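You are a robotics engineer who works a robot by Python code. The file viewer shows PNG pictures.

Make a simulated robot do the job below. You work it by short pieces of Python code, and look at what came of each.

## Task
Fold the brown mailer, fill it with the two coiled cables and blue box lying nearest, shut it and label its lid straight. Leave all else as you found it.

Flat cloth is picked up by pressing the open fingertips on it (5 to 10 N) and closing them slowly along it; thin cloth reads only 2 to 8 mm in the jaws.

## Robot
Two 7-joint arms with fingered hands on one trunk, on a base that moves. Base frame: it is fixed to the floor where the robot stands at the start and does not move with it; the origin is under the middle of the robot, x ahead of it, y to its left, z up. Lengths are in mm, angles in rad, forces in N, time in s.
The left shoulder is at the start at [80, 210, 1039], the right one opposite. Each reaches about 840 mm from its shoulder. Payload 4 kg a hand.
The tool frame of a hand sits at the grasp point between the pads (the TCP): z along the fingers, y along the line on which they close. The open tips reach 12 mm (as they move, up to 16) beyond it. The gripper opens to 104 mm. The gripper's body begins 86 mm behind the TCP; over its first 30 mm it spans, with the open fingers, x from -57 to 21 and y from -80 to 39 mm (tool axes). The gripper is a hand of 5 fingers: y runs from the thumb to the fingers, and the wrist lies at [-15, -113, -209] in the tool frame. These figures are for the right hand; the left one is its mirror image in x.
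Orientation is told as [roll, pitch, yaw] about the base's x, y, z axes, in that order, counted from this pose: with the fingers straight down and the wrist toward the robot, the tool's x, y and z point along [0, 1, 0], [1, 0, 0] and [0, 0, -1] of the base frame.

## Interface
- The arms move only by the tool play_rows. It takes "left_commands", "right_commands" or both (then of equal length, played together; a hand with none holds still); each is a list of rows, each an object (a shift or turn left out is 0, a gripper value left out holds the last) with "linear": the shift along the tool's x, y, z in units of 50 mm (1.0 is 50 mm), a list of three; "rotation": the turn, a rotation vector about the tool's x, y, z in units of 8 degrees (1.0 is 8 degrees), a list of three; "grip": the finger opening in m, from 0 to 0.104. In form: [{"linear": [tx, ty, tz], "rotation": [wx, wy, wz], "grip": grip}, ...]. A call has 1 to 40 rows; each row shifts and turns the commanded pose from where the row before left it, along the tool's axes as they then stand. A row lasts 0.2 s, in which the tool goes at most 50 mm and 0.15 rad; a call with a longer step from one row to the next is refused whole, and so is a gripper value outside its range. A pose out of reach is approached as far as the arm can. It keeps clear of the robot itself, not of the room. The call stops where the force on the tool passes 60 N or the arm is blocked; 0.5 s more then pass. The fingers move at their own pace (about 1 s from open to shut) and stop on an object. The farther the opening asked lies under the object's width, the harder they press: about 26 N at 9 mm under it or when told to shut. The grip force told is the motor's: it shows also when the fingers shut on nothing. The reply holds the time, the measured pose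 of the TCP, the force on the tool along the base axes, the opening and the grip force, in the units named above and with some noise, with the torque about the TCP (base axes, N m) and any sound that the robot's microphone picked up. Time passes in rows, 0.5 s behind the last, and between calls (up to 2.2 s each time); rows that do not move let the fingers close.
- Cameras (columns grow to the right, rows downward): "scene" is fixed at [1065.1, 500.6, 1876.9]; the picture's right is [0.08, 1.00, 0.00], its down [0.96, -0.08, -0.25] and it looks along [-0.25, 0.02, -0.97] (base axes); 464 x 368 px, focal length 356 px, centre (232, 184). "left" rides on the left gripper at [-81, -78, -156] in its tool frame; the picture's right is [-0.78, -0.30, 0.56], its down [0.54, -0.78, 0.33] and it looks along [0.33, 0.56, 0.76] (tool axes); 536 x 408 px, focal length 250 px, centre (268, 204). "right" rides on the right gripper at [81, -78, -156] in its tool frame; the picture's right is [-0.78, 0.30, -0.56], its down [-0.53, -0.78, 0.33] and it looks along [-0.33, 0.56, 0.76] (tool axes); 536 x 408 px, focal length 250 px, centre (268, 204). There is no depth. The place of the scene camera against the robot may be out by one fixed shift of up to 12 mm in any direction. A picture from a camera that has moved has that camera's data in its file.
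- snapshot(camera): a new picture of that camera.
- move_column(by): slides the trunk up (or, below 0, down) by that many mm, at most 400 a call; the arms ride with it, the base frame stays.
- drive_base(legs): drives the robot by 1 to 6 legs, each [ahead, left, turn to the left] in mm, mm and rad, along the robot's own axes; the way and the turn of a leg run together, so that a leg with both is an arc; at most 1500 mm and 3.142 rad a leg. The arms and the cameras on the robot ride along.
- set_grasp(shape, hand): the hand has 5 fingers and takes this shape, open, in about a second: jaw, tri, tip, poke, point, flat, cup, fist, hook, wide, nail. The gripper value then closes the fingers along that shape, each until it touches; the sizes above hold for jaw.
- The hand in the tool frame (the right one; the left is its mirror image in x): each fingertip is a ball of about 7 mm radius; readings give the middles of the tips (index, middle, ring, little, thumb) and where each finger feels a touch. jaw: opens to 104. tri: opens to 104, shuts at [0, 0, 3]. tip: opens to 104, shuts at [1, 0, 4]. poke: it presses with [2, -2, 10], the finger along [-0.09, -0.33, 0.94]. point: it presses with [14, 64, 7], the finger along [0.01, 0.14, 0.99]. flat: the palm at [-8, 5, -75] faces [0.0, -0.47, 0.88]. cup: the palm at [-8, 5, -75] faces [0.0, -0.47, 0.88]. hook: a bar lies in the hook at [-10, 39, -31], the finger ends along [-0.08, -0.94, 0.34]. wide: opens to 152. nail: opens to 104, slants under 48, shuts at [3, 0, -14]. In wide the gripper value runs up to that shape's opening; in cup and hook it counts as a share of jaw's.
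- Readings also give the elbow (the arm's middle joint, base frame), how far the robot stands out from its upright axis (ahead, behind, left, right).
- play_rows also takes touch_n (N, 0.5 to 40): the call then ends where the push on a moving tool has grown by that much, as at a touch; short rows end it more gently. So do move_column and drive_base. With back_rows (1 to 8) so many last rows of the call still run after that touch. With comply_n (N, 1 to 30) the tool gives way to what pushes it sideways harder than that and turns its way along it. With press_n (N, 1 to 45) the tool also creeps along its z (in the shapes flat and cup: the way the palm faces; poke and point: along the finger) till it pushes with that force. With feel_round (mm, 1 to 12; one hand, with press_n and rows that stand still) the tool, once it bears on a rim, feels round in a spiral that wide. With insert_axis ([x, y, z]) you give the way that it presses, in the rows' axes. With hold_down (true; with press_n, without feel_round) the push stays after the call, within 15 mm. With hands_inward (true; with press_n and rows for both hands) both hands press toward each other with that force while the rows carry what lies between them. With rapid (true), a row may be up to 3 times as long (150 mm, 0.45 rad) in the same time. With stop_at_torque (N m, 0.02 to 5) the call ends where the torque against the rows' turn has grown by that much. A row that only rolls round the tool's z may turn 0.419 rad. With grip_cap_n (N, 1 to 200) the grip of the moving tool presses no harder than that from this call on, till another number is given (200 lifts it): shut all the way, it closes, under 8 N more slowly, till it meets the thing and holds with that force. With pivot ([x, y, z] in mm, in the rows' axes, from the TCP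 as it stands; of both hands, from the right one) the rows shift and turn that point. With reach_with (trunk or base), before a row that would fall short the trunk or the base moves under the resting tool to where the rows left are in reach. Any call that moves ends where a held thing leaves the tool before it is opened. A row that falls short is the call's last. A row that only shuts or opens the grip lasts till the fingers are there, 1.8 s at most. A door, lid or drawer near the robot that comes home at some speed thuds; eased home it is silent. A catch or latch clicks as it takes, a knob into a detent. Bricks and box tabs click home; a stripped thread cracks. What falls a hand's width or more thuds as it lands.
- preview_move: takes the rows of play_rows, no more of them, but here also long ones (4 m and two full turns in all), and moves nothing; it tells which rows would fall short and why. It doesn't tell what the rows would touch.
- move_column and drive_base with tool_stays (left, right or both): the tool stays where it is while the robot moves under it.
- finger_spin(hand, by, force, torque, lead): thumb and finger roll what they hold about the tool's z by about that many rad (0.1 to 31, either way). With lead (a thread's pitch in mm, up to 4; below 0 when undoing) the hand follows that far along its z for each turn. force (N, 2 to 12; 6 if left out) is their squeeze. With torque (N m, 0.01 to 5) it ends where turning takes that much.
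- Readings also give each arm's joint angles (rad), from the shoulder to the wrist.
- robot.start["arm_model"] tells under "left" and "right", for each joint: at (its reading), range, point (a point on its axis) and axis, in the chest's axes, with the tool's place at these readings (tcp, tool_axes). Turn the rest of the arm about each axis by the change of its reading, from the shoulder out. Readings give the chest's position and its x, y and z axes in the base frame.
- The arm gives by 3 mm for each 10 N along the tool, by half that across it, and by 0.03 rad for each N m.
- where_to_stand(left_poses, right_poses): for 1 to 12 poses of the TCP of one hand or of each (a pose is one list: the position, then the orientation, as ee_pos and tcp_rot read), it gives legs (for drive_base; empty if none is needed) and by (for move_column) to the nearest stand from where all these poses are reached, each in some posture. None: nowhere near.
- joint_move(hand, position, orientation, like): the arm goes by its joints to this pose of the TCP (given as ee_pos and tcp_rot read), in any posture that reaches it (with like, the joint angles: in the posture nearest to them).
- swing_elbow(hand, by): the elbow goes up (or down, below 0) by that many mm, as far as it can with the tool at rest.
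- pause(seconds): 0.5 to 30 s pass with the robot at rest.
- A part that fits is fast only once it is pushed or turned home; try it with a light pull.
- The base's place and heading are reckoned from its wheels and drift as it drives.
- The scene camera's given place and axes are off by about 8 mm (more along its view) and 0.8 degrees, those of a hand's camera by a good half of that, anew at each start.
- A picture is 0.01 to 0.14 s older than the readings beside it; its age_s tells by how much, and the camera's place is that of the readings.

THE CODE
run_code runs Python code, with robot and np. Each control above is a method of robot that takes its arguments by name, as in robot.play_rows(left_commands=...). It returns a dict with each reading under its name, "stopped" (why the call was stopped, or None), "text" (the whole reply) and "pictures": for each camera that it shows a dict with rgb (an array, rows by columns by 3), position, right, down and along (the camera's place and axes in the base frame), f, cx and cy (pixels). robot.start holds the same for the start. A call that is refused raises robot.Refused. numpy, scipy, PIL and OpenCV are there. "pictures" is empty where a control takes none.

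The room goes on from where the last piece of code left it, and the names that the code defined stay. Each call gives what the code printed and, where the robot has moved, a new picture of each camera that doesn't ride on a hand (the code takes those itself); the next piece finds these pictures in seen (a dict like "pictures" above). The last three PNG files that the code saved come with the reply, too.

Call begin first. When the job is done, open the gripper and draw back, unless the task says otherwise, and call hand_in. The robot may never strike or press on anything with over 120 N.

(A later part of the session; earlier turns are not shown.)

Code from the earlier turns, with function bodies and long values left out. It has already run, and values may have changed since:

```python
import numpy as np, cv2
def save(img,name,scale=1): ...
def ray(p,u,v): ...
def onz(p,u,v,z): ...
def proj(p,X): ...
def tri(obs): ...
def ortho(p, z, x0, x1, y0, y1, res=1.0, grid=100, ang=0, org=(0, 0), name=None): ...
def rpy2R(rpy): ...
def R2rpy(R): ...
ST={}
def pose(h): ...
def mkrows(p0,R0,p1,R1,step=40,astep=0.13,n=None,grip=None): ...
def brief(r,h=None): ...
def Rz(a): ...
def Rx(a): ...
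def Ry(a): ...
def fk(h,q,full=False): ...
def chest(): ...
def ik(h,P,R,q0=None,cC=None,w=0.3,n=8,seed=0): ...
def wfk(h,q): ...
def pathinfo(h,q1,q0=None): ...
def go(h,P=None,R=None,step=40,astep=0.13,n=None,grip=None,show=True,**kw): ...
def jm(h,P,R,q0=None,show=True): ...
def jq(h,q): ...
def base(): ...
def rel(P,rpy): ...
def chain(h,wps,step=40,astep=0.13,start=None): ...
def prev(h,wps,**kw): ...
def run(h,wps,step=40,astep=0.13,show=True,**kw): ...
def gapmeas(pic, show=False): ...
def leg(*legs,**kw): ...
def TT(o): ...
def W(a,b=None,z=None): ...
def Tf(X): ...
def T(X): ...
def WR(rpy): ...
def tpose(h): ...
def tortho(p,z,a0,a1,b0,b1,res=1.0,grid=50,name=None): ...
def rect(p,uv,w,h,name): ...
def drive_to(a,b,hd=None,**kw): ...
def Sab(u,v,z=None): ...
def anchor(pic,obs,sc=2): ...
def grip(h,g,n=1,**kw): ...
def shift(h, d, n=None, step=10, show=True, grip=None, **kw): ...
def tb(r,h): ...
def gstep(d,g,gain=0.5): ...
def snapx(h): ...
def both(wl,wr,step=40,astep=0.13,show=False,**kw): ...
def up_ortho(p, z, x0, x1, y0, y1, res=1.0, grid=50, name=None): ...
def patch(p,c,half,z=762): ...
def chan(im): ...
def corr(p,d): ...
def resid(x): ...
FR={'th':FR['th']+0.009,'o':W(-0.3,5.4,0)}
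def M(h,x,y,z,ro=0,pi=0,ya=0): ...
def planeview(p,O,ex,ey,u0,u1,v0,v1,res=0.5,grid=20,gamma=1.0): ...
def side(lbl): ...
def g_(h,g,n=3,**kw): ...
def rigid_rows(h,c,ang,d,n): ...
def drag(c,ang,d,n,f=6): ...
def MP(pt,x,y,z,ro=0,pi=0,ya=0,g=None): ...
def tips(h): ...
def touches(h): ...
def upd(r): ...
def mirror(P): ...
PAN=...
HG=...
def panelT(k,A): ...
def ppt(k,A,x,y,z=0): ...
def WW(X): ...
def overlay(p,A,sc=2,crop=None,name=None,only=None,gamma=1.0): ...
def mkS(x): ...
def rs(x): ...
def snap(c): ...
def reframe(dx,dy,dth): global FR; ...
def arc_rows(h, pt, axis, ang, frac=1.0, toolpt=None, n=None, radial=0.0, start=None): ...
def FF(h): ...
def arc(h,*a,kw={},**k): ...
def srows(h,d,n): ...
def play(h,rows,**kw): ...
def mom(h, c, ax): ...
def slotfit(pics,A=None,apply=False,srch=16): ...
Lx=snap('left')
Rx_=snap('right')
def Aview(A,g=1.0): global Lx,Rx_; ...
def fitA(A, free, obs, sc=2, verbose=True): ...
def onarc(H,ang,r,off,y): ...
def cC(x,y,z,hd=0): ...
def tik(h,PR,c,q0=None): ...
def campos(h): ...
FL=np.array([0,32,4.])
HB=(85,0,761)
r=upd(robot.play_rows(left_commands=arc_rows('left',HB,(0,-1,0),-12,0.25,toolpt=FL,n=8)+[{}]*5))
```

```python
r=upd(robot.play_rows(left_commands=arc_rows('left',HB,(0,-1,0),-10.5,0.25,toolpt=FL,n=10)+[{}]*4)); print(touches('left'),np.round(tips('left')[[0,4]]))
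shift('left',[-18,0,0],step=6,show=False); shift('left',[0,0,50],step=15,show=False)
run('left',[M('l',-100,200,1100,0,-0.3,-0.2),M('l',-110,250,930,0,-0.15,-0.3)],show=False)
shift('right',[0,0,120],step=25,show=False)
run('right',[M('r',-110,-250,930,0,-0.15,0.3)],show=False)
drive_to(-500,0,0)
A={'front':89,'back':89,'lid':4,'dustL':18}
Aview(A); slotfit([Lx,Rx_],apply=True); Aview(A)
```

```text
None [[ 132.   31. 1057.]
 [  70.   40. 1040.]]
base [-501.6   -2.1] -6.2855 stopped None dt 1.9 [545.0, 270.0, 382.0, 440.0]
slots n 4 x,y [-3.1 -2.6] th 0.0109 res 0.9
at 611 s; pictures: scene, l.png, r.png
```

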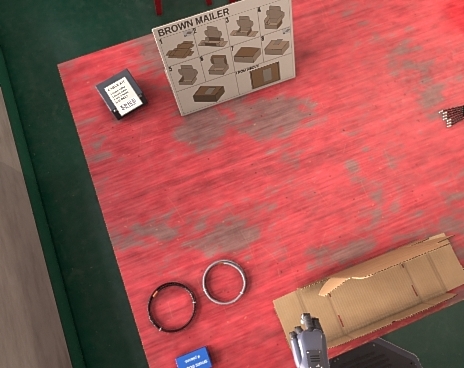

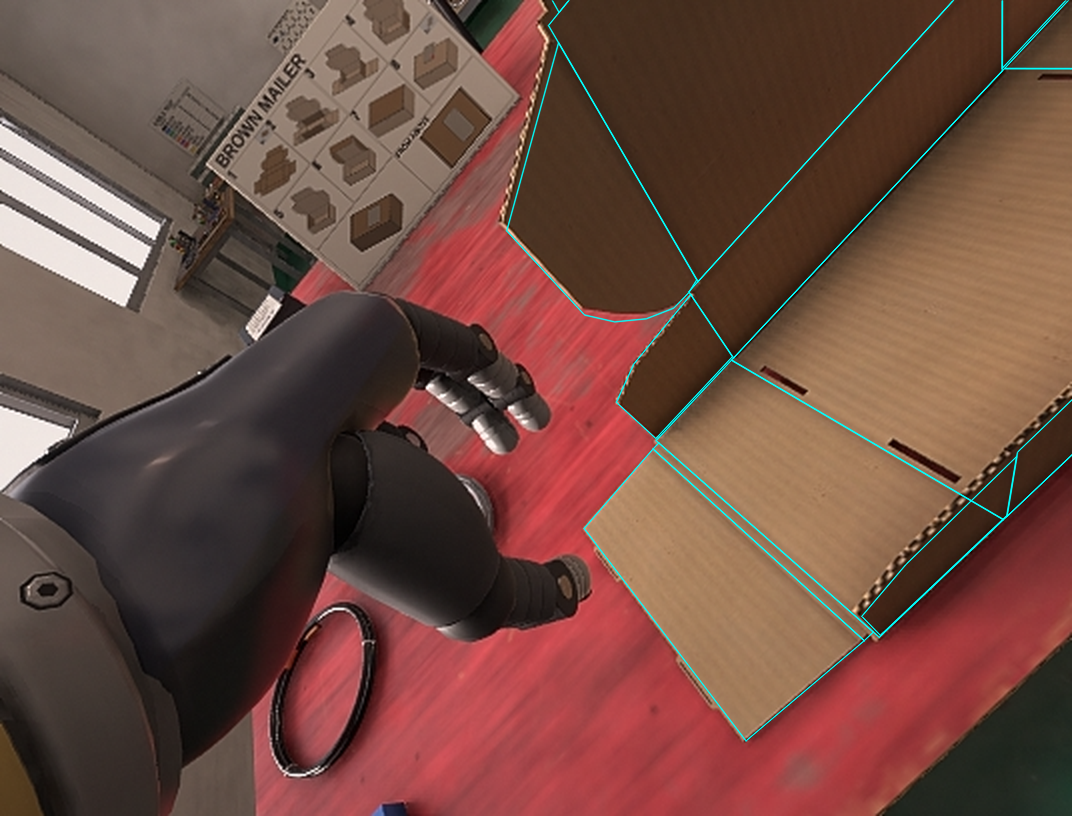

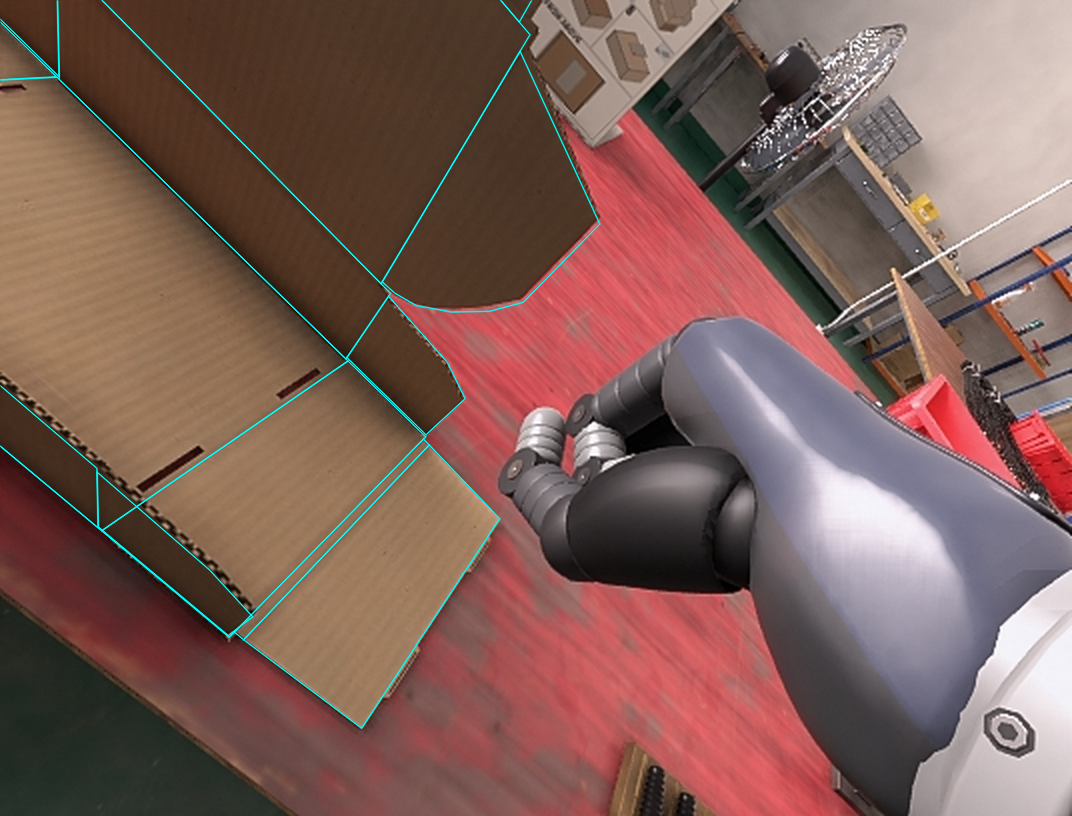

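```python
def hold(h,x,y,ya,f=14,via=None):
    wp=(via or [])+[M(h,x,y,880,0,0,ya),M(h,x,y,770,0,0,ya)]
    if not prev(h,wp): return
    run(h,wp,step=30,show=False); shift(h,[0,0,-25],step=4,touch_n=3,show=False); play(h,[{}]*5,press_n=f,hold_down=True)
hold('right',-15,-65,1.35,via=[M('r',-40,-150,930,0,0,1.0)])
IX=np.array([-8.5,31.5,3.5])
wl=[MP(IX,60,260,880,-0.55,0,0),MP(IX,102,240,803,-0.55,0,0),MP(IX,100,184,803,-0.55,0,0)]
if prev('left',wl): run('left',wl,step=15,show=False); tb(ST,'left'); print(ST['left_joint angles'],T(ST['left_elbow']),np.round(tips('left')))
A['front']=91; Aview(A)
```

```text
12 every row is in reach
right T [-15.  -66.4 749.4] [-1.000e-03 -9.000e-03  1.356e+00] F [-2.7 -4.9 14.1] w 95.8 gf 0.1 touch [None, None, None, None, [15.8, 18.0, -12.3]]
    tips [[-22.1, -70.6, 807.3], [-31.1, -44.1, 770.2]] touches [None, None, None, None, [-26.7, -45.6, 761.8]] other F [-0.3  0.  -0.4]
10 every row is in reach
left T [ 66.2 194.8 802.9] [-0.546 -0.002 -0.001] F [-0.1  0.7 -0.9] w 49.5 gf 0.0 touch None
[0.565, 0.436, -0.387, 1.497, 0.717, -1.279, 0.052] [-323.6  283.4  859.1] [[ 98. 185. 804.]
 [ 99. 200. 795.]
 [ 59. 245. 838.]
 [ 59. 257. 838.]
 [ 33. 193. 800.]]
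at 622 s; pictures: scene, l.png, r.png
```

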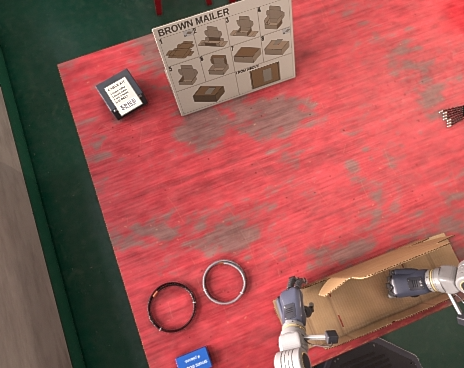

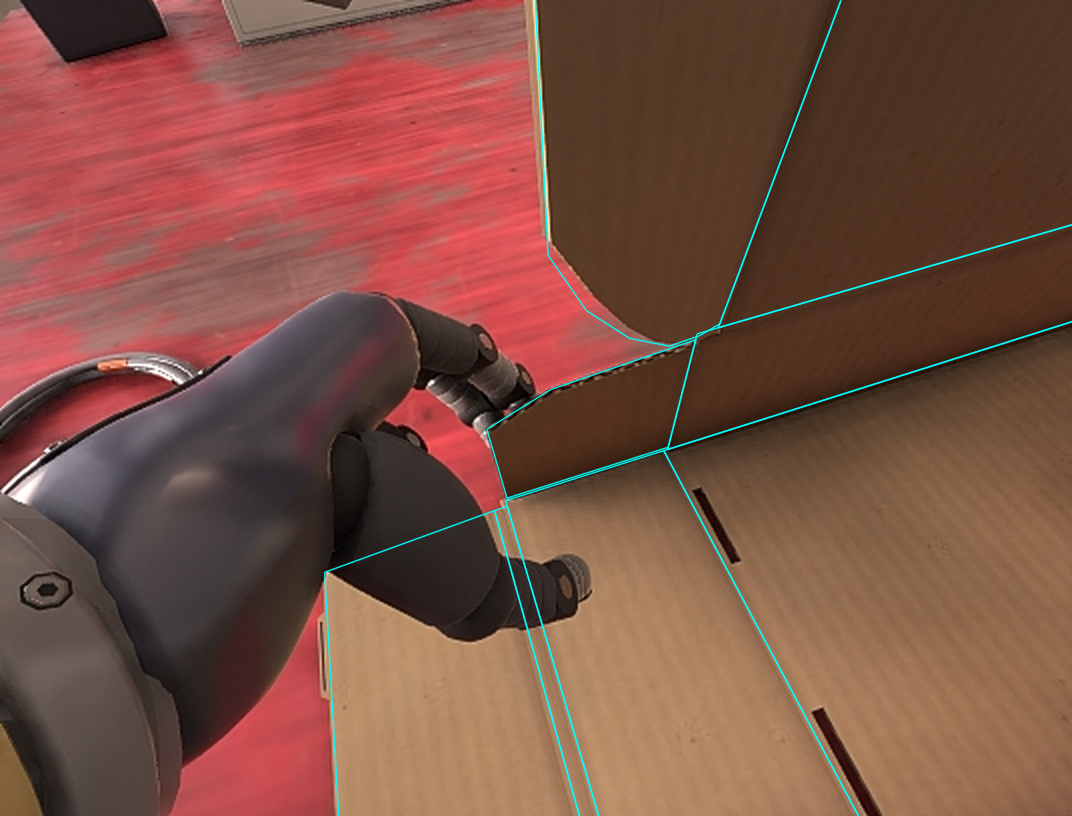

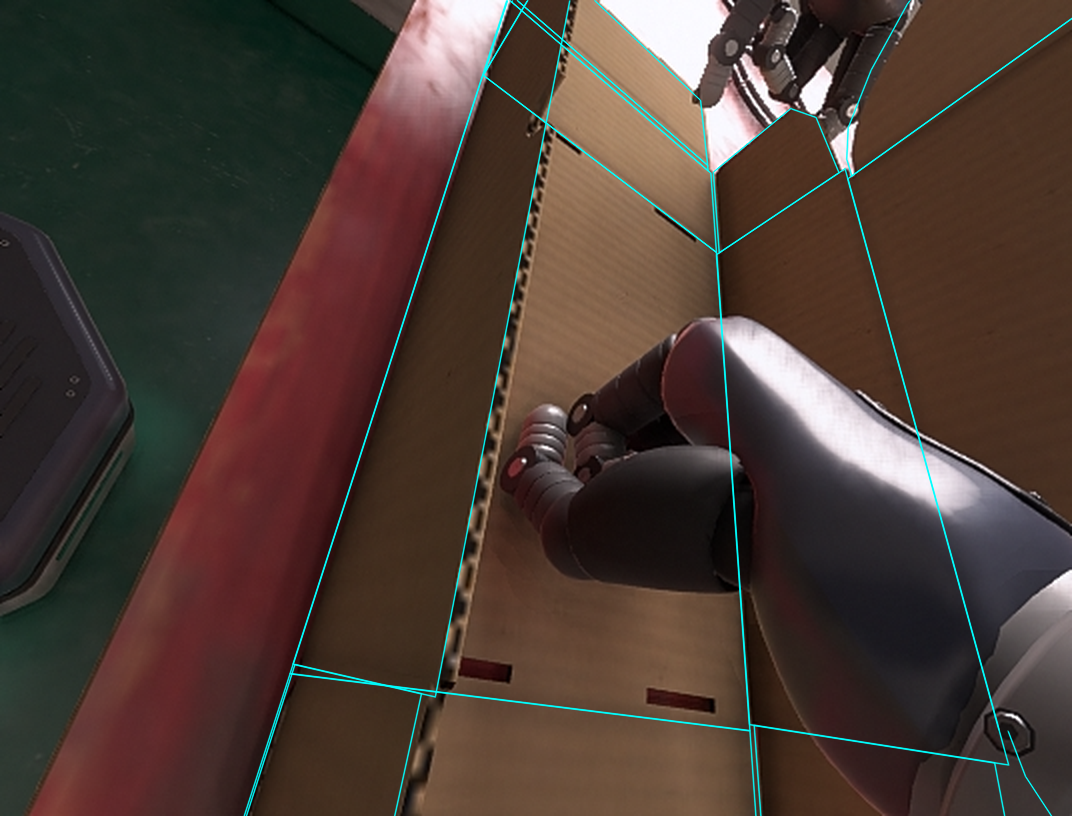

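```python
import inspect
print(A)
Aview(A)
```

```text
{'front': 91, 'back': 89, 'lid': 4, 'dustL': 18}
at 622 s; pictures: l.png, r.png
```

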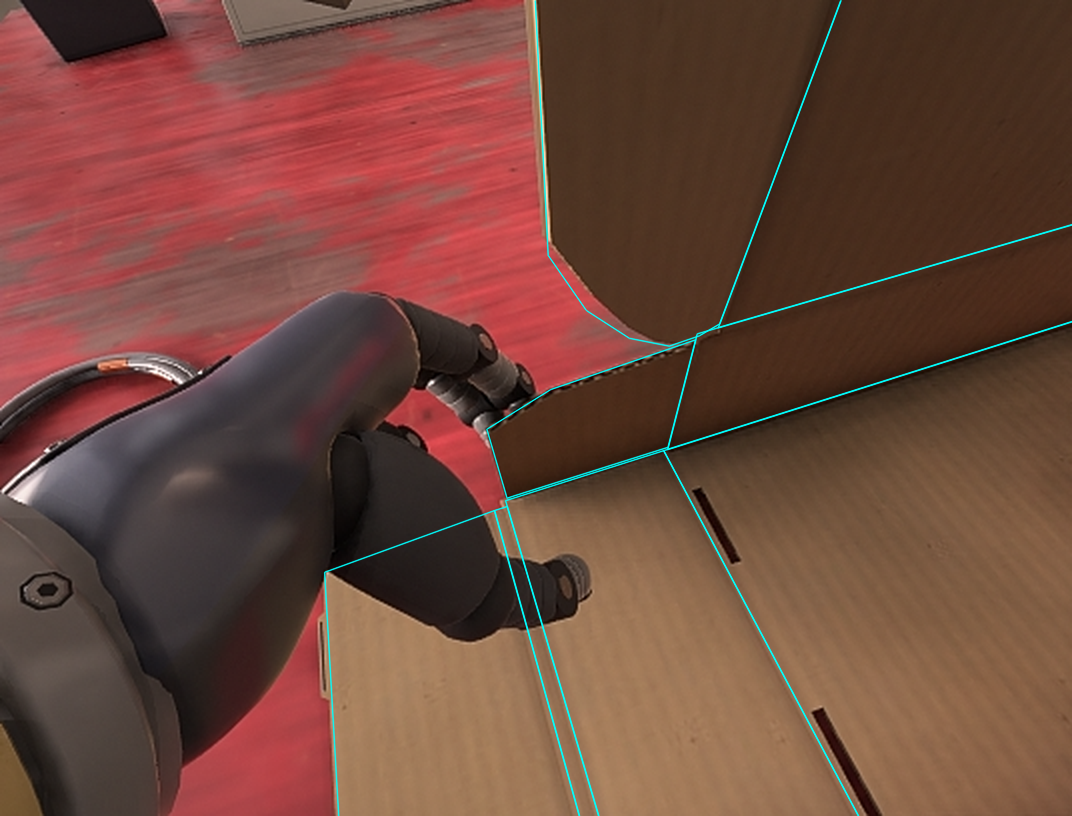

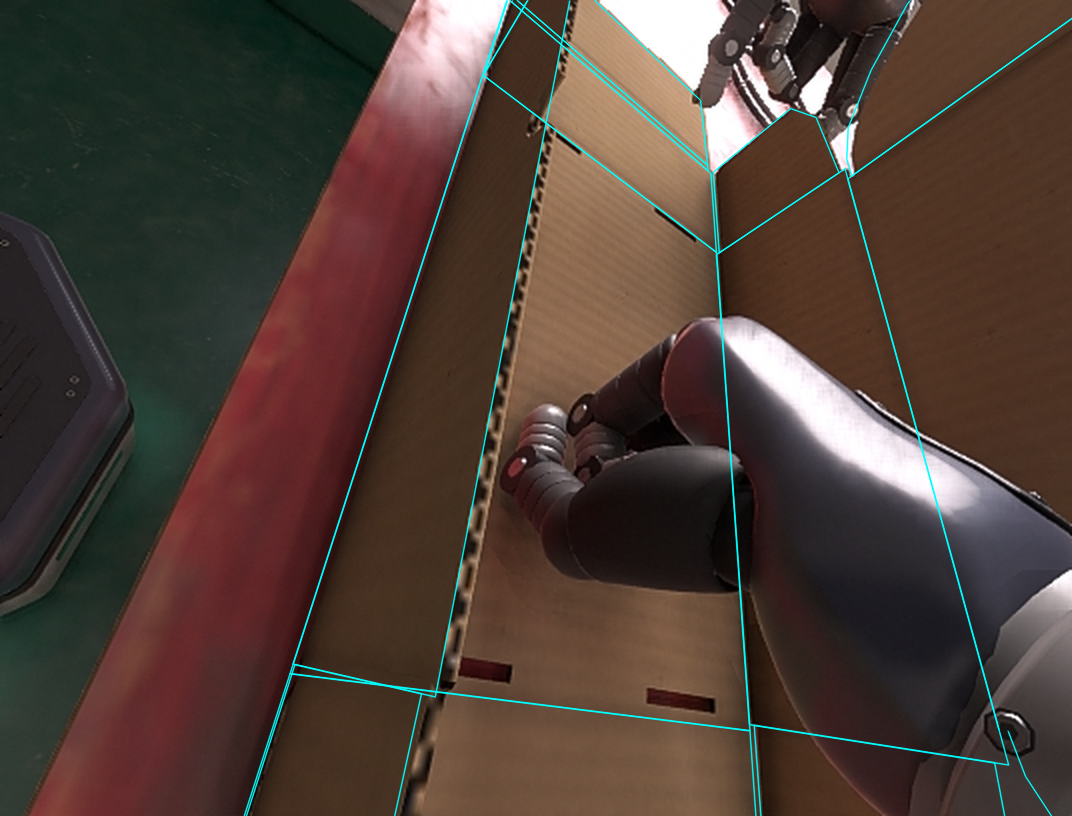

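```python
print(PAN); print(HG)
print(FR); print(tpose('left'),tpose('right')); print(tips('left')); print(ST['left_joint angles'],ST['right_joint angles']); print(ST['text'])
```

```text
{'base': [(-85, -128), (85, -128), (85, 128), (-85, 128)], 'front': [(-85, -126), (-85, 126), (-164, 126), (-164, -126)], 'back': [(85, -126), (85, 126), (163, 126), (163, -126)], 'lid': [(163, -118), (163, 118), (326, 118), (326, -118)], 'tuck': [(326, -112), (326, 112), (385, 112), (395, 107), (398, 97), (398, -97), (395, -107), (385, -112)], 'earFL': [(-87, 126), (-87, 205), (-146, 205), (-158, 180), (-160, 126)], 'earBL': [(87, 126), (87, 205), (144, 205), (156, 180), (160, 126)], 'sideL': [(-85, 128), (85, 128), (85, 206), (-85, 206)], 'topL': [(-82, 206), (82, 206), (82, 212), (-82, 212)], 'innL': [(-82, 212), (82, 212), (78.5, 289), (-78.5, 289)], 'dustL': [(165, 118), (166, 128), (172, 143), (190, 162), (212, 178), (234, 188), (296, 188), (319, 118)], 'earFR': [(-87, -126), (-87, -205), (-146, -205), (-158, -180), (-160, -126)], 'earBR': [(87, -126), (87, -205), (144, -205), (156, -180), (160, -126)], 'sideR': [(-85, -128), (85, -128), (85, -206), (-85, -206)], 'topR': [(-82, -206), (82, -206), (82, -212), (-82, -212)], 'innR': [(-82, -212), (82, -212), (78.5, -289), (-78.5, -289)], 'dustR': [(165, -118), (166, -128), (172, -143), (190, -162), (212, -178), (234, -188), (296, -188), (319, -118)]}
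{'front': ('base', (-85, 0), (0, 1, 0)), 'back': ('base', (85, 0), (0, -1, 0)), 'lid': ('back', (163, 0), (0, -1, 0)), 'tuck': ('lid', (326, 0), (0, -1, 0)), 'earFL': ('front', (0, 126), (1, 0, 0)), 'earBL': ('back', (0, 126), (1, 0, 0)), 'sideL': ('base', (0, 128), (1, 0, 0)), 'topL': ('sideL', (0, 206), (1, 0, 0)), 'innL': ('topL', (0, 212), (1, 0, 0)), 'dustL': ('lid', (0, 118), (1, 0, 0)), 'earFR': ('front', (0, -126), (-1, 0, 0)), 'earBR': ('back', (0, -126), (-1, 0, 0)), 'sideR': ('base', (0, -128), (-1, 0, 0)), 'topR': ('sideR', (0, -206), (-1, 0, 0)), 'innR': ('topR', (0, -212), (-1, 0, 0)), 'dustR': ('lid', (0, -118), (-1, 0, 0))}
{'th': np.float64(3.618435720920236), 'o': array([1043.12083761, 1021.39525263,    0.        ])}
(array([ 66.23157365, 194.83013542, 802.9       ]), array([-0.546     , -0.002     , -0.00125041])) (array([-15.78851931, -65.68551545, 749.6       ]), array([ 1.00000000e-03, -9.00000000e-03,  1.35574959e+00]))
[[ 97.51728794 185.33074991 804.14729939]
 [ 99.05384234 200.25095449 795.20042866]
 [ 59.02470957 244.81959115 837.57571811]
 [ 59.04047148 257.47655407 837.60798583]
 [ 33.33558556 193.13927318 799.79114928]]
[0.565, 0.436, -0.387, 1.497, 0.717, -1.279, 0.052] [0.613, 0.667, -1.087, 1.41, 1.1, -1.318, -0.92]
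clock: 621.9
left_ee_pos: [1073.7, 817.9, 802.9]
left_tcp_rot: [-0.546, -0.002, -2.666]
left_force: [0.4, -0.6, -0.9]
left_ft_torque: [0.03, -0.01, -0.01]
left_grip_width: 49.5
left_grip_force: 0.0
left_shape: tri
left_fingertips: [[-8.7, 31.3, 3.9], [8.7, 32.8, 3.8], [24.7, -7.2, -55.6], [35.5, -7.2, -62.2], [0.1, -32.9, 3.5]]
left_joint angles: [0.565, 0.436, -0.387, 1.497, 0.717, -1.279, 0.052]
left_elbow: [1460.7, 918.1, 859.1]
right_ee_pos: [1027.0, 1087.0, 749.6]
right_tcp_rot: [0.001, -0.009, -1.309]
right_force: [2.1, 2.9, 12.8]
right_still pressing with: 14
right_ft_torque: [-0.16, -0.25, 0.04]
right_grip_width: 95.8
right_grip_force: 0.0
right_shape: fist
right_fingertips: [[5.9, -5.1, -58.0], [-11.0, -6.4, -58.4], [-24.2, -10.1, -63.7], [-36.2, -9.1, -66.3], [19.0, 18.2, -20.0]]
right_touch: [-, -, -, -, [15.6, 15.9, -12.3]]
right_joint angles: [0.613, 0.667, -1.087, 1.41, 1.1, -1.318, -0.92]
right_elbow: [1144.5, 1436.7, 896.1]
left joints allow a turn about the tool's z of: [1.92, -2.793]
trunk travel left (down, up): [-513.0, 327.0]
robot x, y, heading: [1488.8, 1244.9, -2.678]
stands out: [625.0, 270.0, 370.0, 401.0]
chest position: [1486.9, 1241.6, 1137.7]
chest axes: [[-0.8946, -0.4469, -0.0009], [0.4469, -0.8946, -0.0002], [-0.0007, -0.0006, 1.0]]
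at 622 s; pictures: none, as the robot has not moved
```

```python
rows=arc_rows('left',(85,126,804),(0,0,1),75,frac=0.35,toolpt=IX)
r=play('left',rows+[{}]*2)
A['earBL']=70; Aview(A)
```

```text
left T [ -1.4 148.5 803.4] [-0.549  0.002  0.457] F [ 1.4  1.8 -0.1] w 50.7 gf 0.0 touch [[-12.2, 28.3, 5.7], None, None, None, None]
    tips [[32.1, 155.9, 803.7], [-30.1, 132.4, 800.4]] touches [[29.9, 149.0, 804.8], None, None, None, None] other F [-3.3 -1.1 14.7]
at 628 s; pictures: scene, l.png, r.png
```

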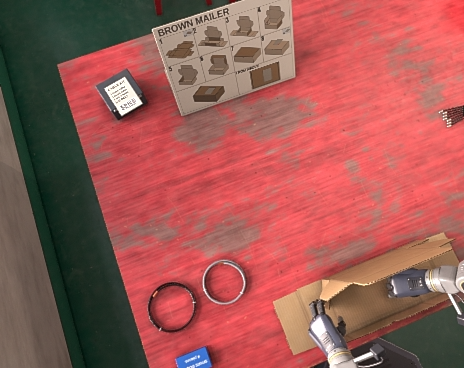

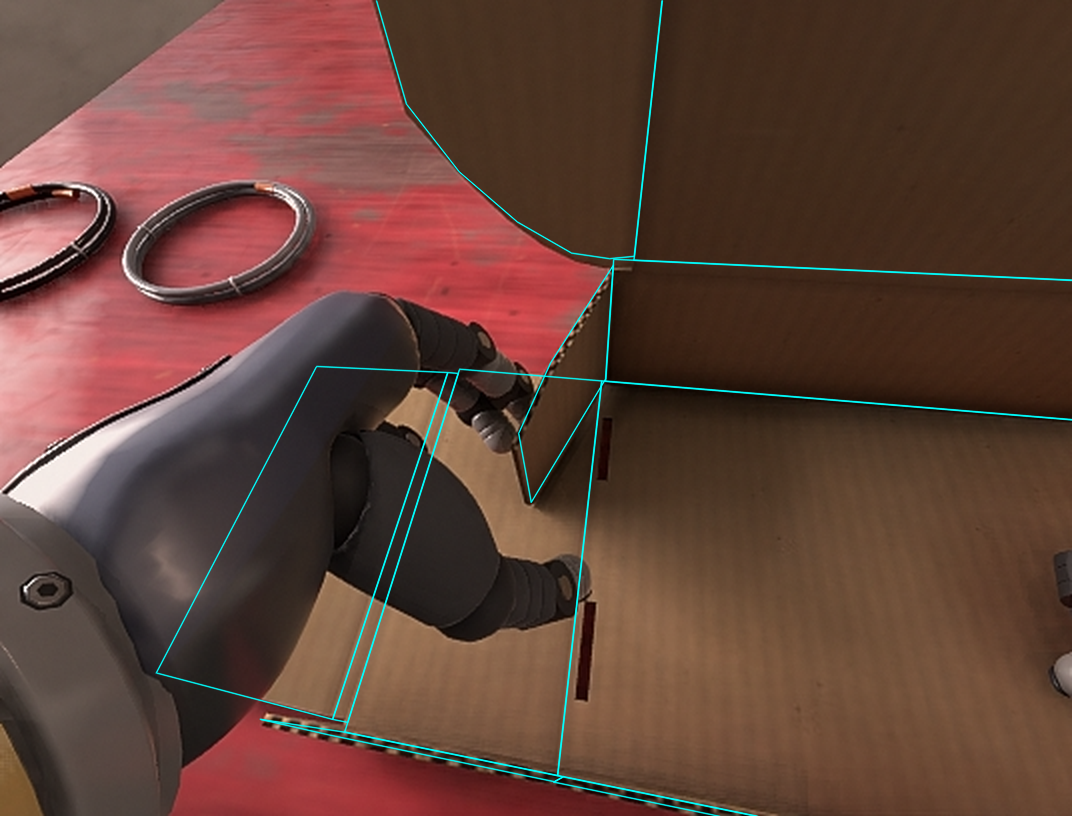

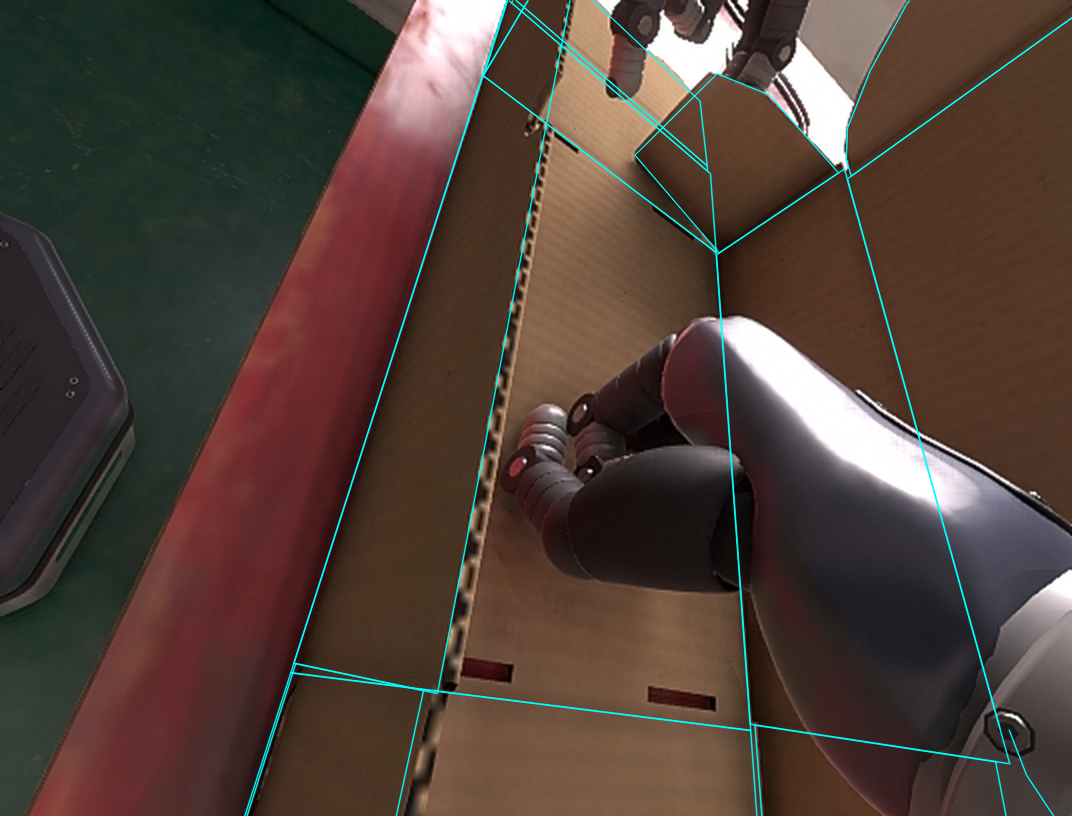

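```python
rows=arc_rows('left',(85,126,804),(0,0,1),60,frac=0.2,toolpt=IX)
r=play('left',rows+[{}]*2)
A['earBL']=130; Lx=snap('left'); overlay(Lx,A,2,None,'l0.png')
rows=arc_rows('left',(85,126,804),(0,0,1),-58,frac=0.2,toolpt=IX,n=12)
r=play('left',rows+[{}]*2)
A['earBL']=92; Aview(A)
```

```text
left T [  2.4  80.7 802.2] [-0.547  0.001  0.666] F [-0.7  1.   0.5] w 49.7 gf 0.1 touch [[-13.0, 34.0, 12.0], None, None, None, None]
    tips [[33.0, 91.3, 803.5], [-22.4, 59.0, 799.2]] touches [[39.9, 88.0, 798.7], None, None, None, None] other F [-2.1  0.4 14.3]
left T [ -1.6 147.  803.1] [-0.549 -0.001  0.463] F [-0.  -0.1  0.4] w 50.2 gf 0.1 touch None
    tips [[32.0, 152.4, 804.5], [-30.2, 130.8, 800.0]] touches None other F [-2.3  0.1 14.7]
at 636 s; pictures: scene, l0.png, l.png, r.png
```

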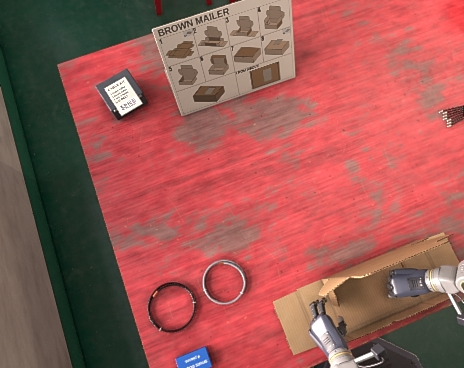

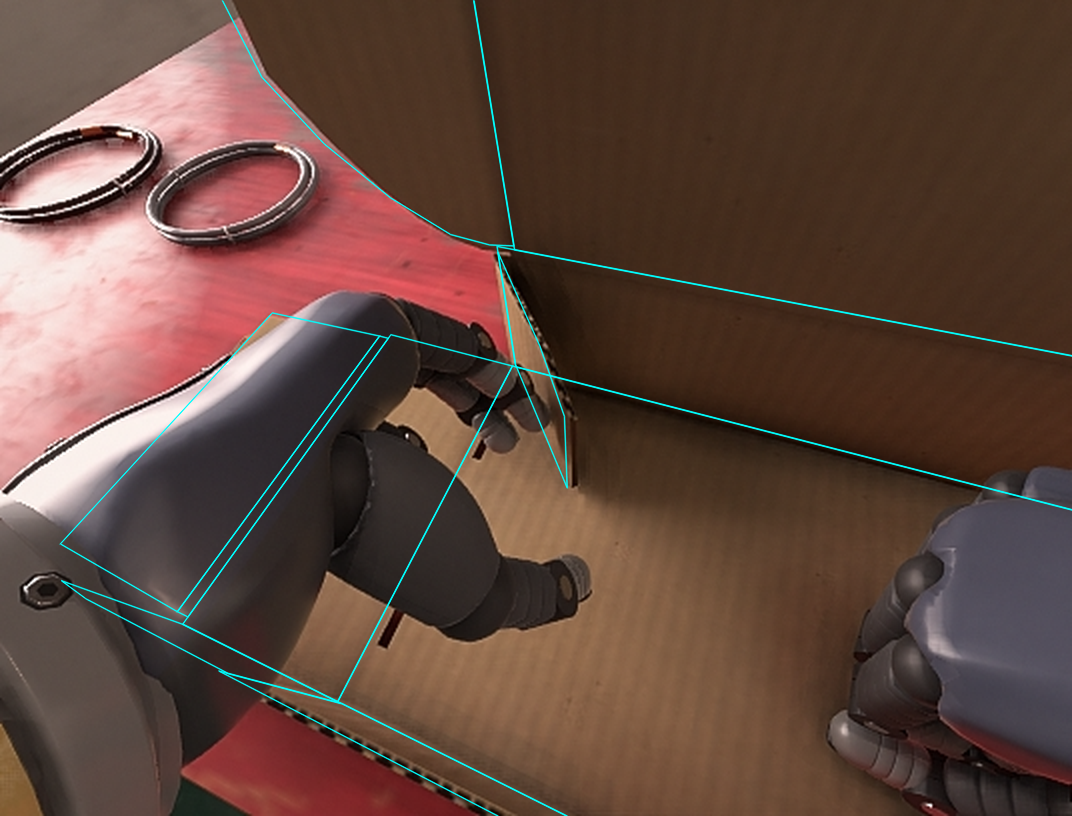

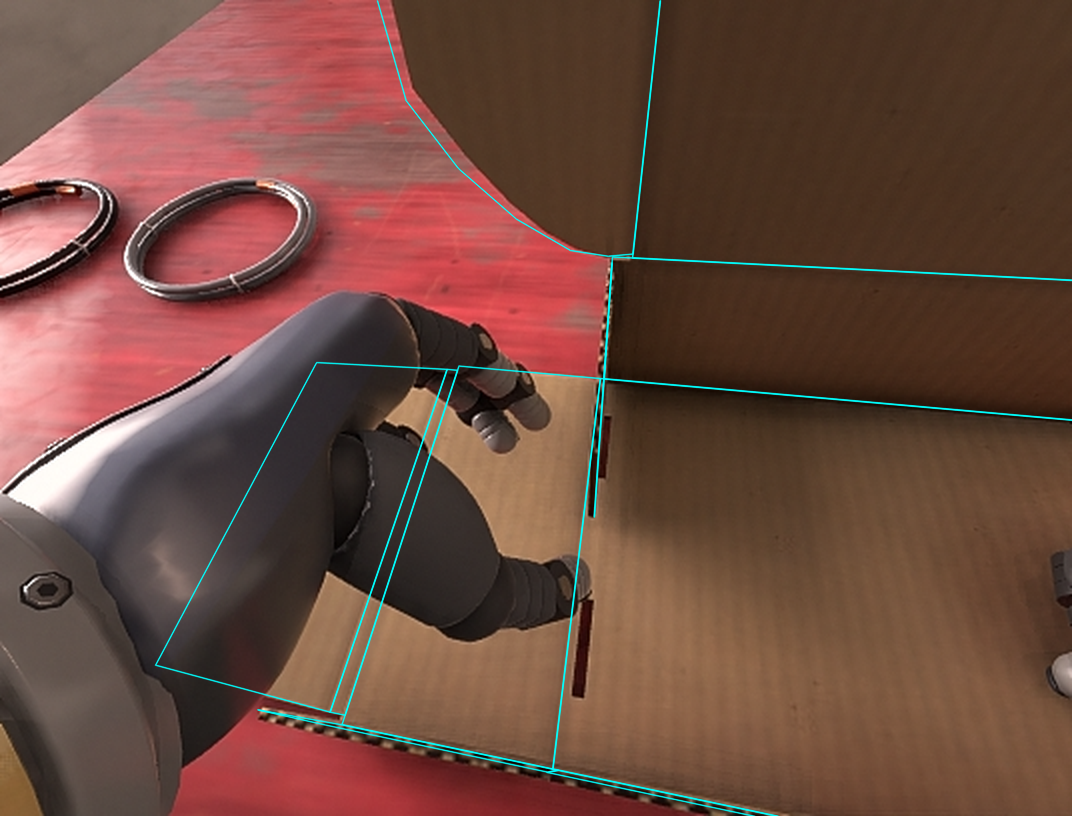

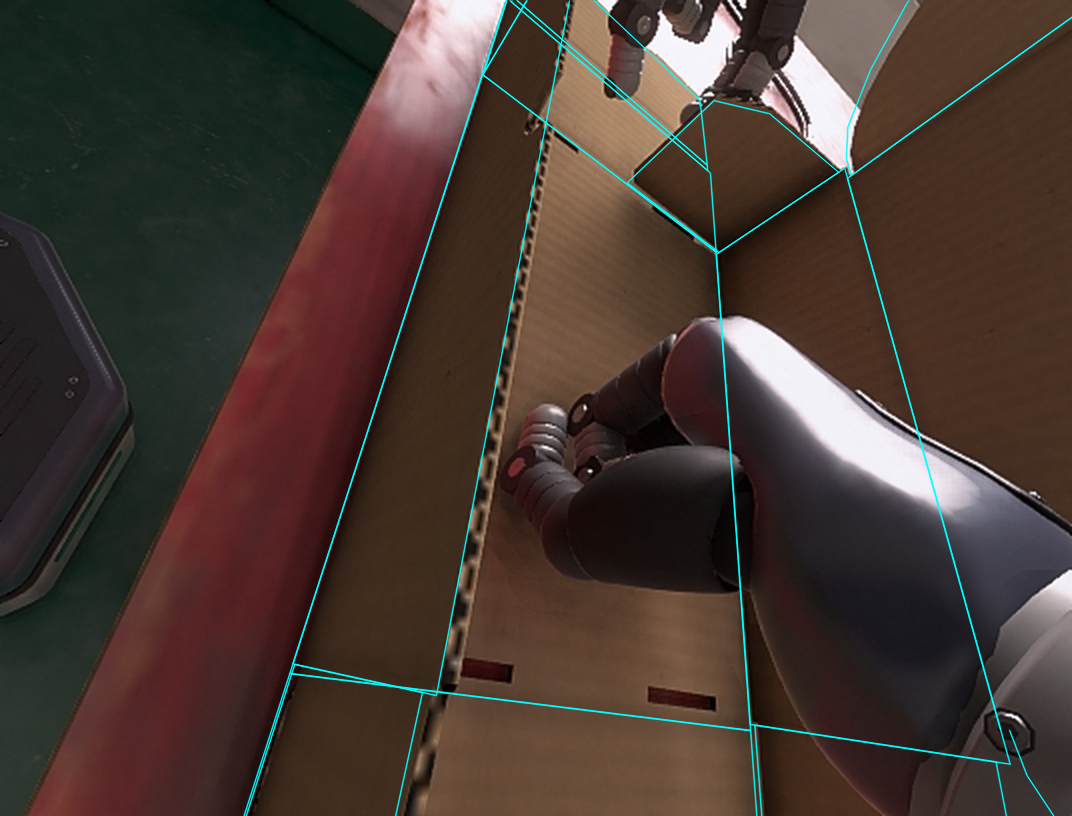

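```python
A.update(earBL=90,dustL=25)
TH=[0,-23,4]
wp=[MP(IX,20,165,804,-0.55,0,0.4),MP(IX,10,175,880,-0.4,0,0.2,0.03),MP(TH,-101,176,875,0,0,0),MP(TH,-101,176,799,0,0,0)]
if prev('left',wp):
    run('left',wp[:3],step=25); run('left',wp[3:],step=12,touch_n=3)
print(tips('left'),ST['left_fingertips']); Aview(A)
```

```text
9 every row is in reach
left pos [1192.6, 901.8, 879.0] rot [-0.003, 0.003, -2.669] F [0.2, 0.1, -1.1] w 29.8 gf 0.2
right_touch [None, None, None, None, [16.1, 15.6, -11.7]]
   q [0.475, 0.29, -0.639, 2.234, 0.049, -1.833, 0.241] elbow [-354.3  260.1  844.2]
left pos [1193.6, 901.0, 804.4] rot [0.002, 0.0, -2.665] F [0.0, 0.7, -0.2] w 29.8 gf 0.1
right_touch [None, None, None, None, [16.0, 16.1, -11.9]]
   q [0.529, -0.01, -0.63, 2.135, -0.075, -1.485, 0.094] elbow [-436.9  217.1  836.2]
[[ -56.33664417  166.83387155  800.38160801]
 [ -56.23218672  184.63421035  800.21720839]
 [ -85.72790834  201.7231627   859.45148997]
 [ -85.62548294  211.40871797  866.67087555]
 [-102.03448979  175.44289799  801.5988056 ]] [[-9.2, 22.1, 4.0], [8.6, 22.2, 4.2], [25.8, -7.3, -55.0], [35.5, -7.2, -62.2], [-0.6, -23.6, 2.8]]
at 641 s; pictures: scene, l.png, r.png
```

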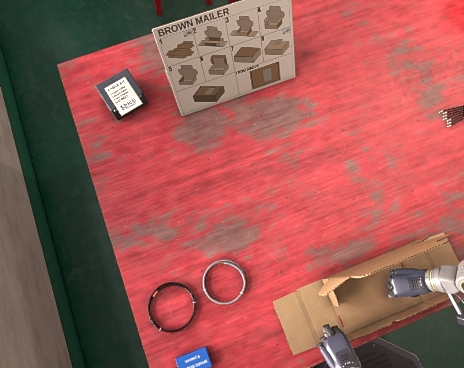

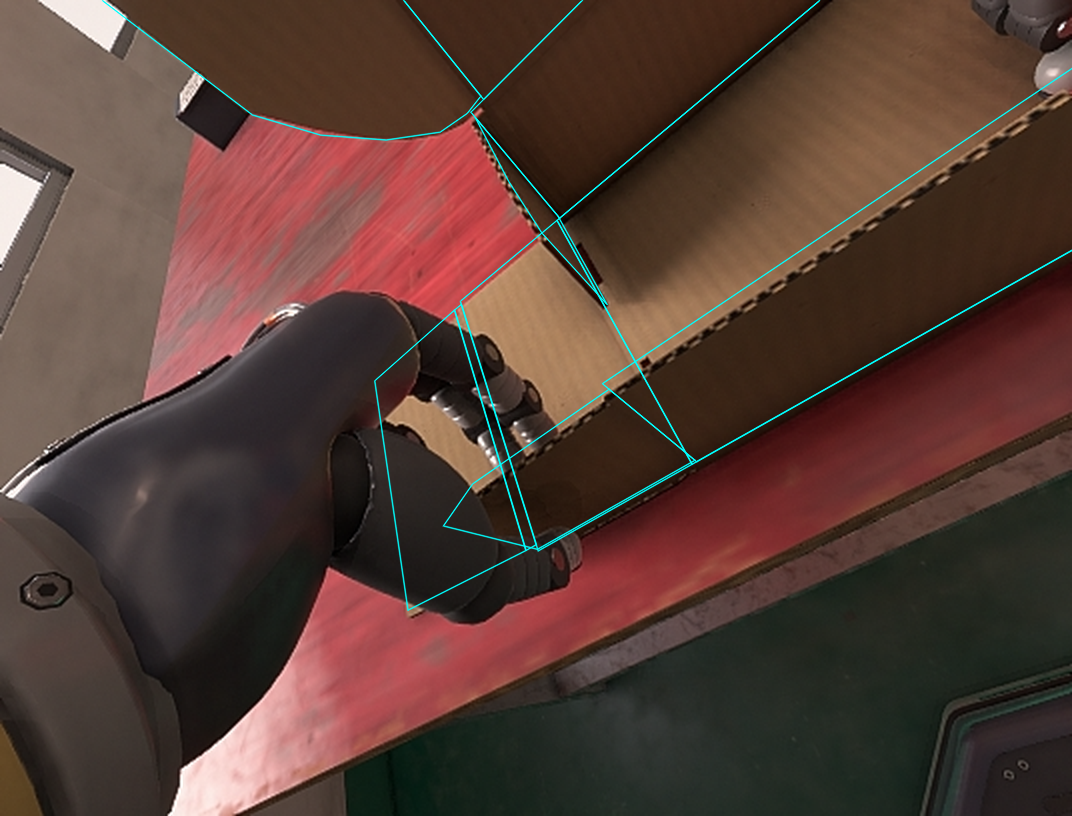

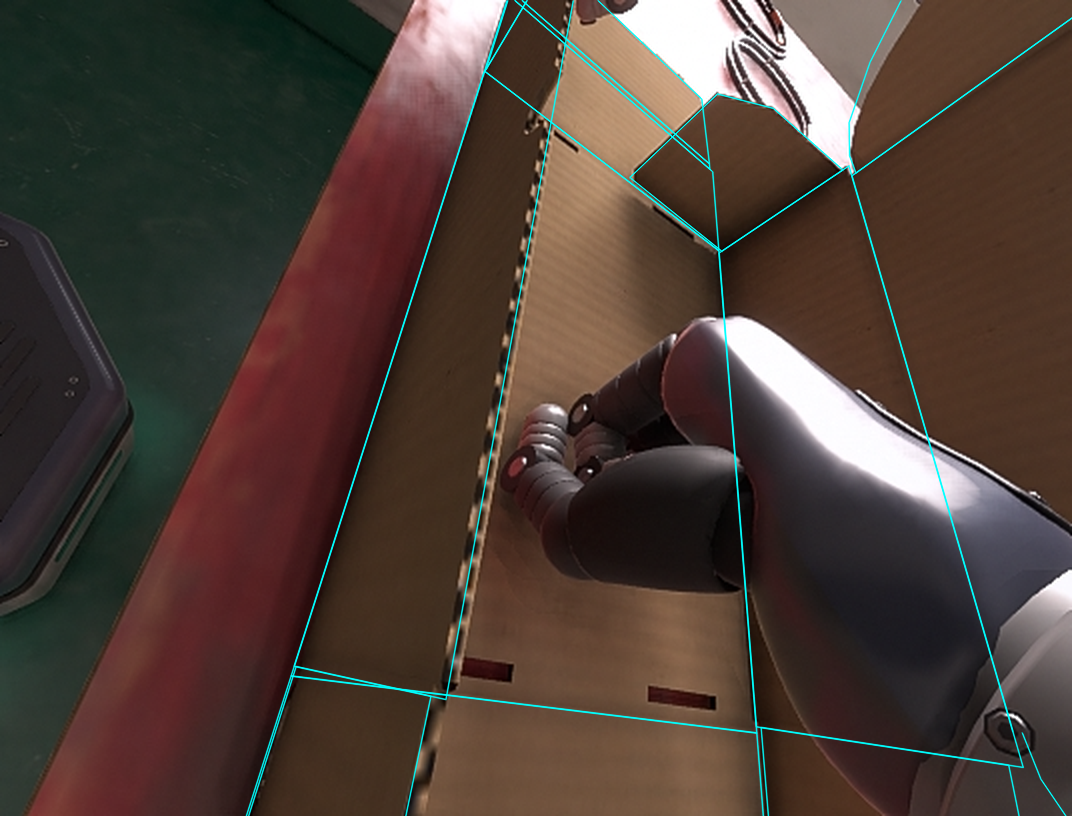

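```python
A['front']=89
rows=arc_rows('left',(-85,126,801),(0,0,-1),85,frac=0.82,toolpt=TH)
r=play('left',rows+[{}]*2); print(ST['left_joint angles'])
A['earFL']=76; Aview(A)
```

```text
left T [-29.1 128.6 803. ] [ 1.0e-03  5.0e-03 -1.2e+00] F [-3.4  7.2  2.4] w 29.3 gf 0.1 touch [[-17.1, 33.8, -34.9], None, None, None, [2.5, -19.0, 4.9]]
    tips [[-29.7, 104.7, 798.9], [-38.4, 150.0, 800.2]] touches [[-32.8, 90.7, 837.7], None, None, None, [-33.7, 147.2, 798.2]] other F [ 4.2 -4.3 13.1]
[0.546, 0.482, -0.625, 1.648, 0.845, -1.649, -0.88]
at 647 s; pictures: scene, l.png, r.png
```

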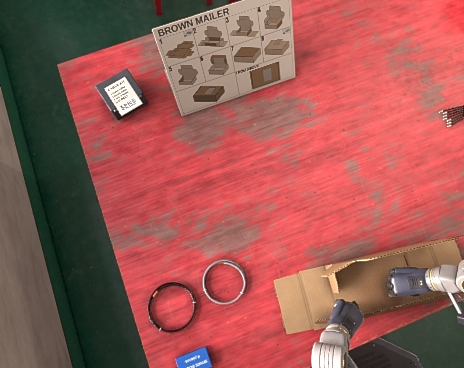

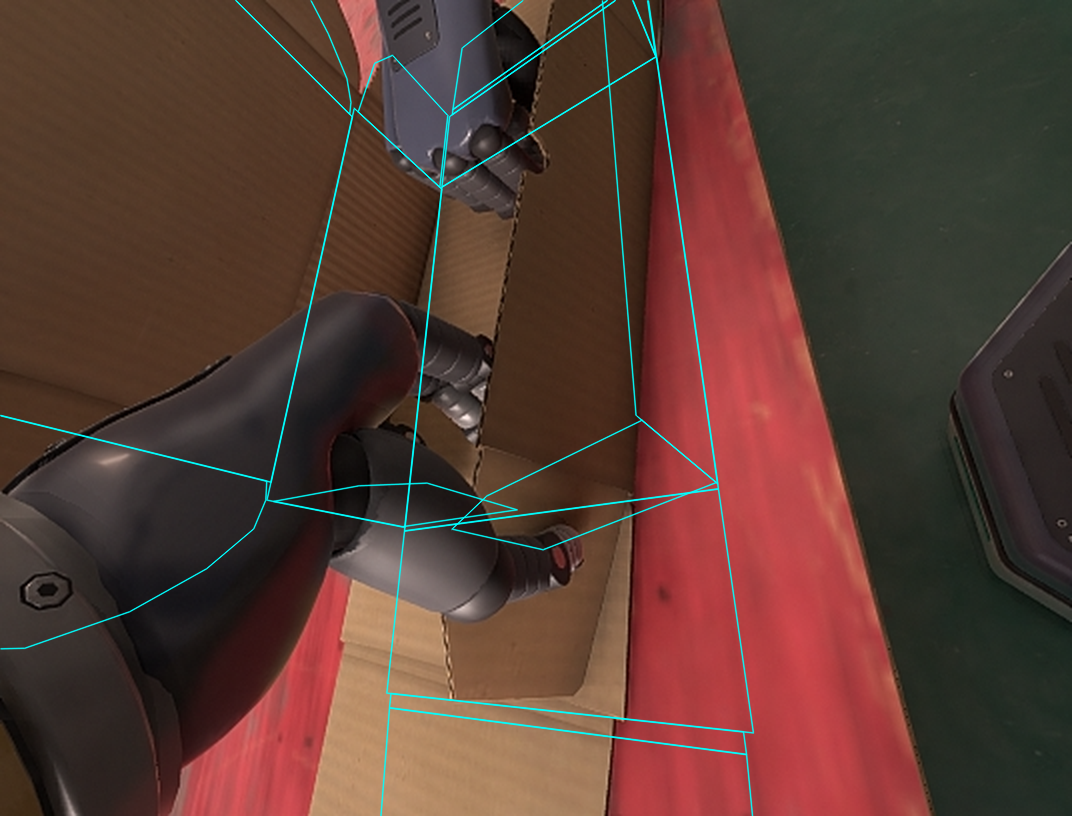

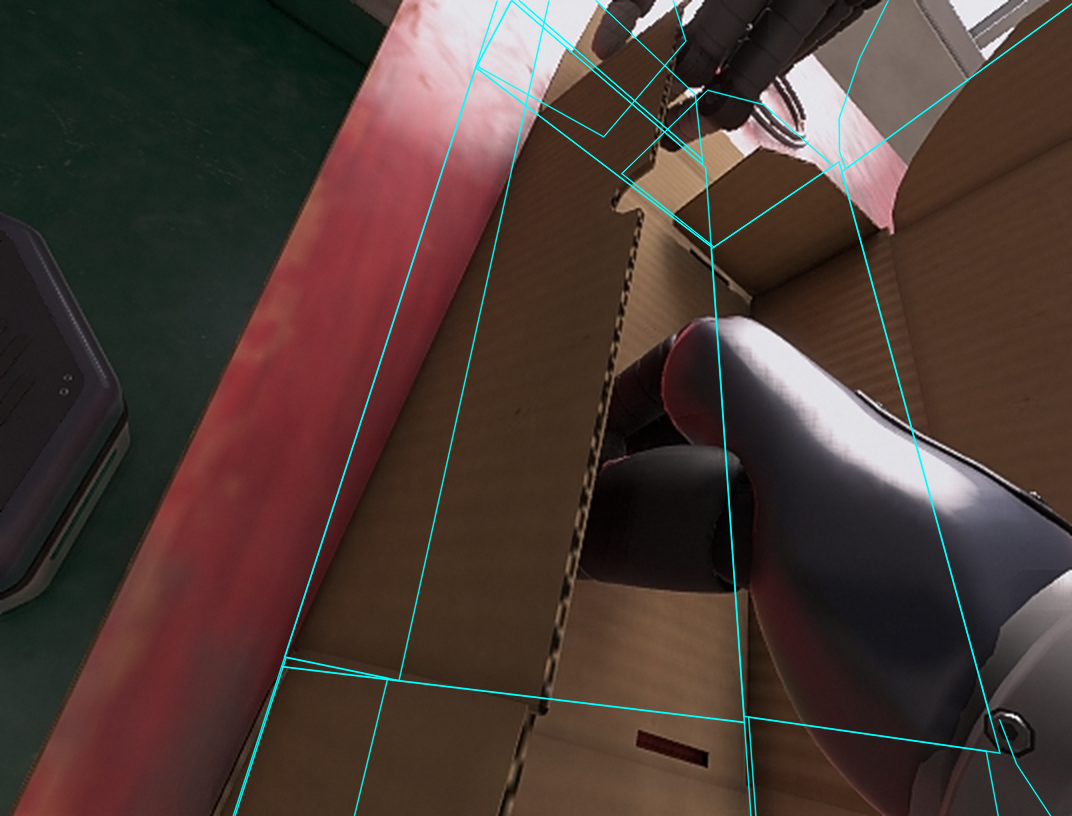

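```python
wp=[M('left',-36,135,803,0,0,-0.55),M('left',-40,138,805,0,0,-0.3)]
run('left',wp,step=5,astep=0.08); print(touches('left'),FF('left'))
run('left',[M('left',-42,140,885,0,0,-0.3)],step=12)
run('left',[M('left',-60,150,900,0,0,-0.3)],step=12)
Aview(A)
print(slotfit([Lx,Rx_],dict(A,x=12,y=0,th=-0.17),srch=25))
```

```text
left pos [1138.8, 919.9, 804.7] rot [-0.003, -0.005, -2.981] F [-0.2, -0.6, -0.7] w 31.6 gf 0.1
right_touch [None, None, None, None, [15.8, 16.0, -11.8]]
   q [0.464, 0.187, -0.627, 1.972, 0.18, -1.471, -0.068] elbow [-384.1  245.9  841.2]
None [ 0.5  0.4 -0.7]
left pos [1147.3, 915.0, 886.4] rot [-0.003, 0.004, -2.962] F [-0.1, 0.5, -0.5] w 31.6 gf 0.1
right_touch [None, None, None, None, [15.6, 16.7, -12.3]]
   q [0.426, 0.438, -0.6, 2.08, 0.293, -1.773, 0.086] elbow [-314.1  272.3  858.3]
left pos [1163.4, 917.3, 899.0] rot [-0.003, -0.006, -2.961] F [-0.7, -0.3, 1.0] w 31.6 gf 0.1
right_touch [None, None, None, None, [16.2, 15.6, -12.5]]
   q [0.44, 0.442, -0.583, 2.15, 0.314, -1.836, 0.086] elbow [-312.   276.7  859.8]
slots [] []
None
at 653 s; pictures: scene, l.png, r.png
```

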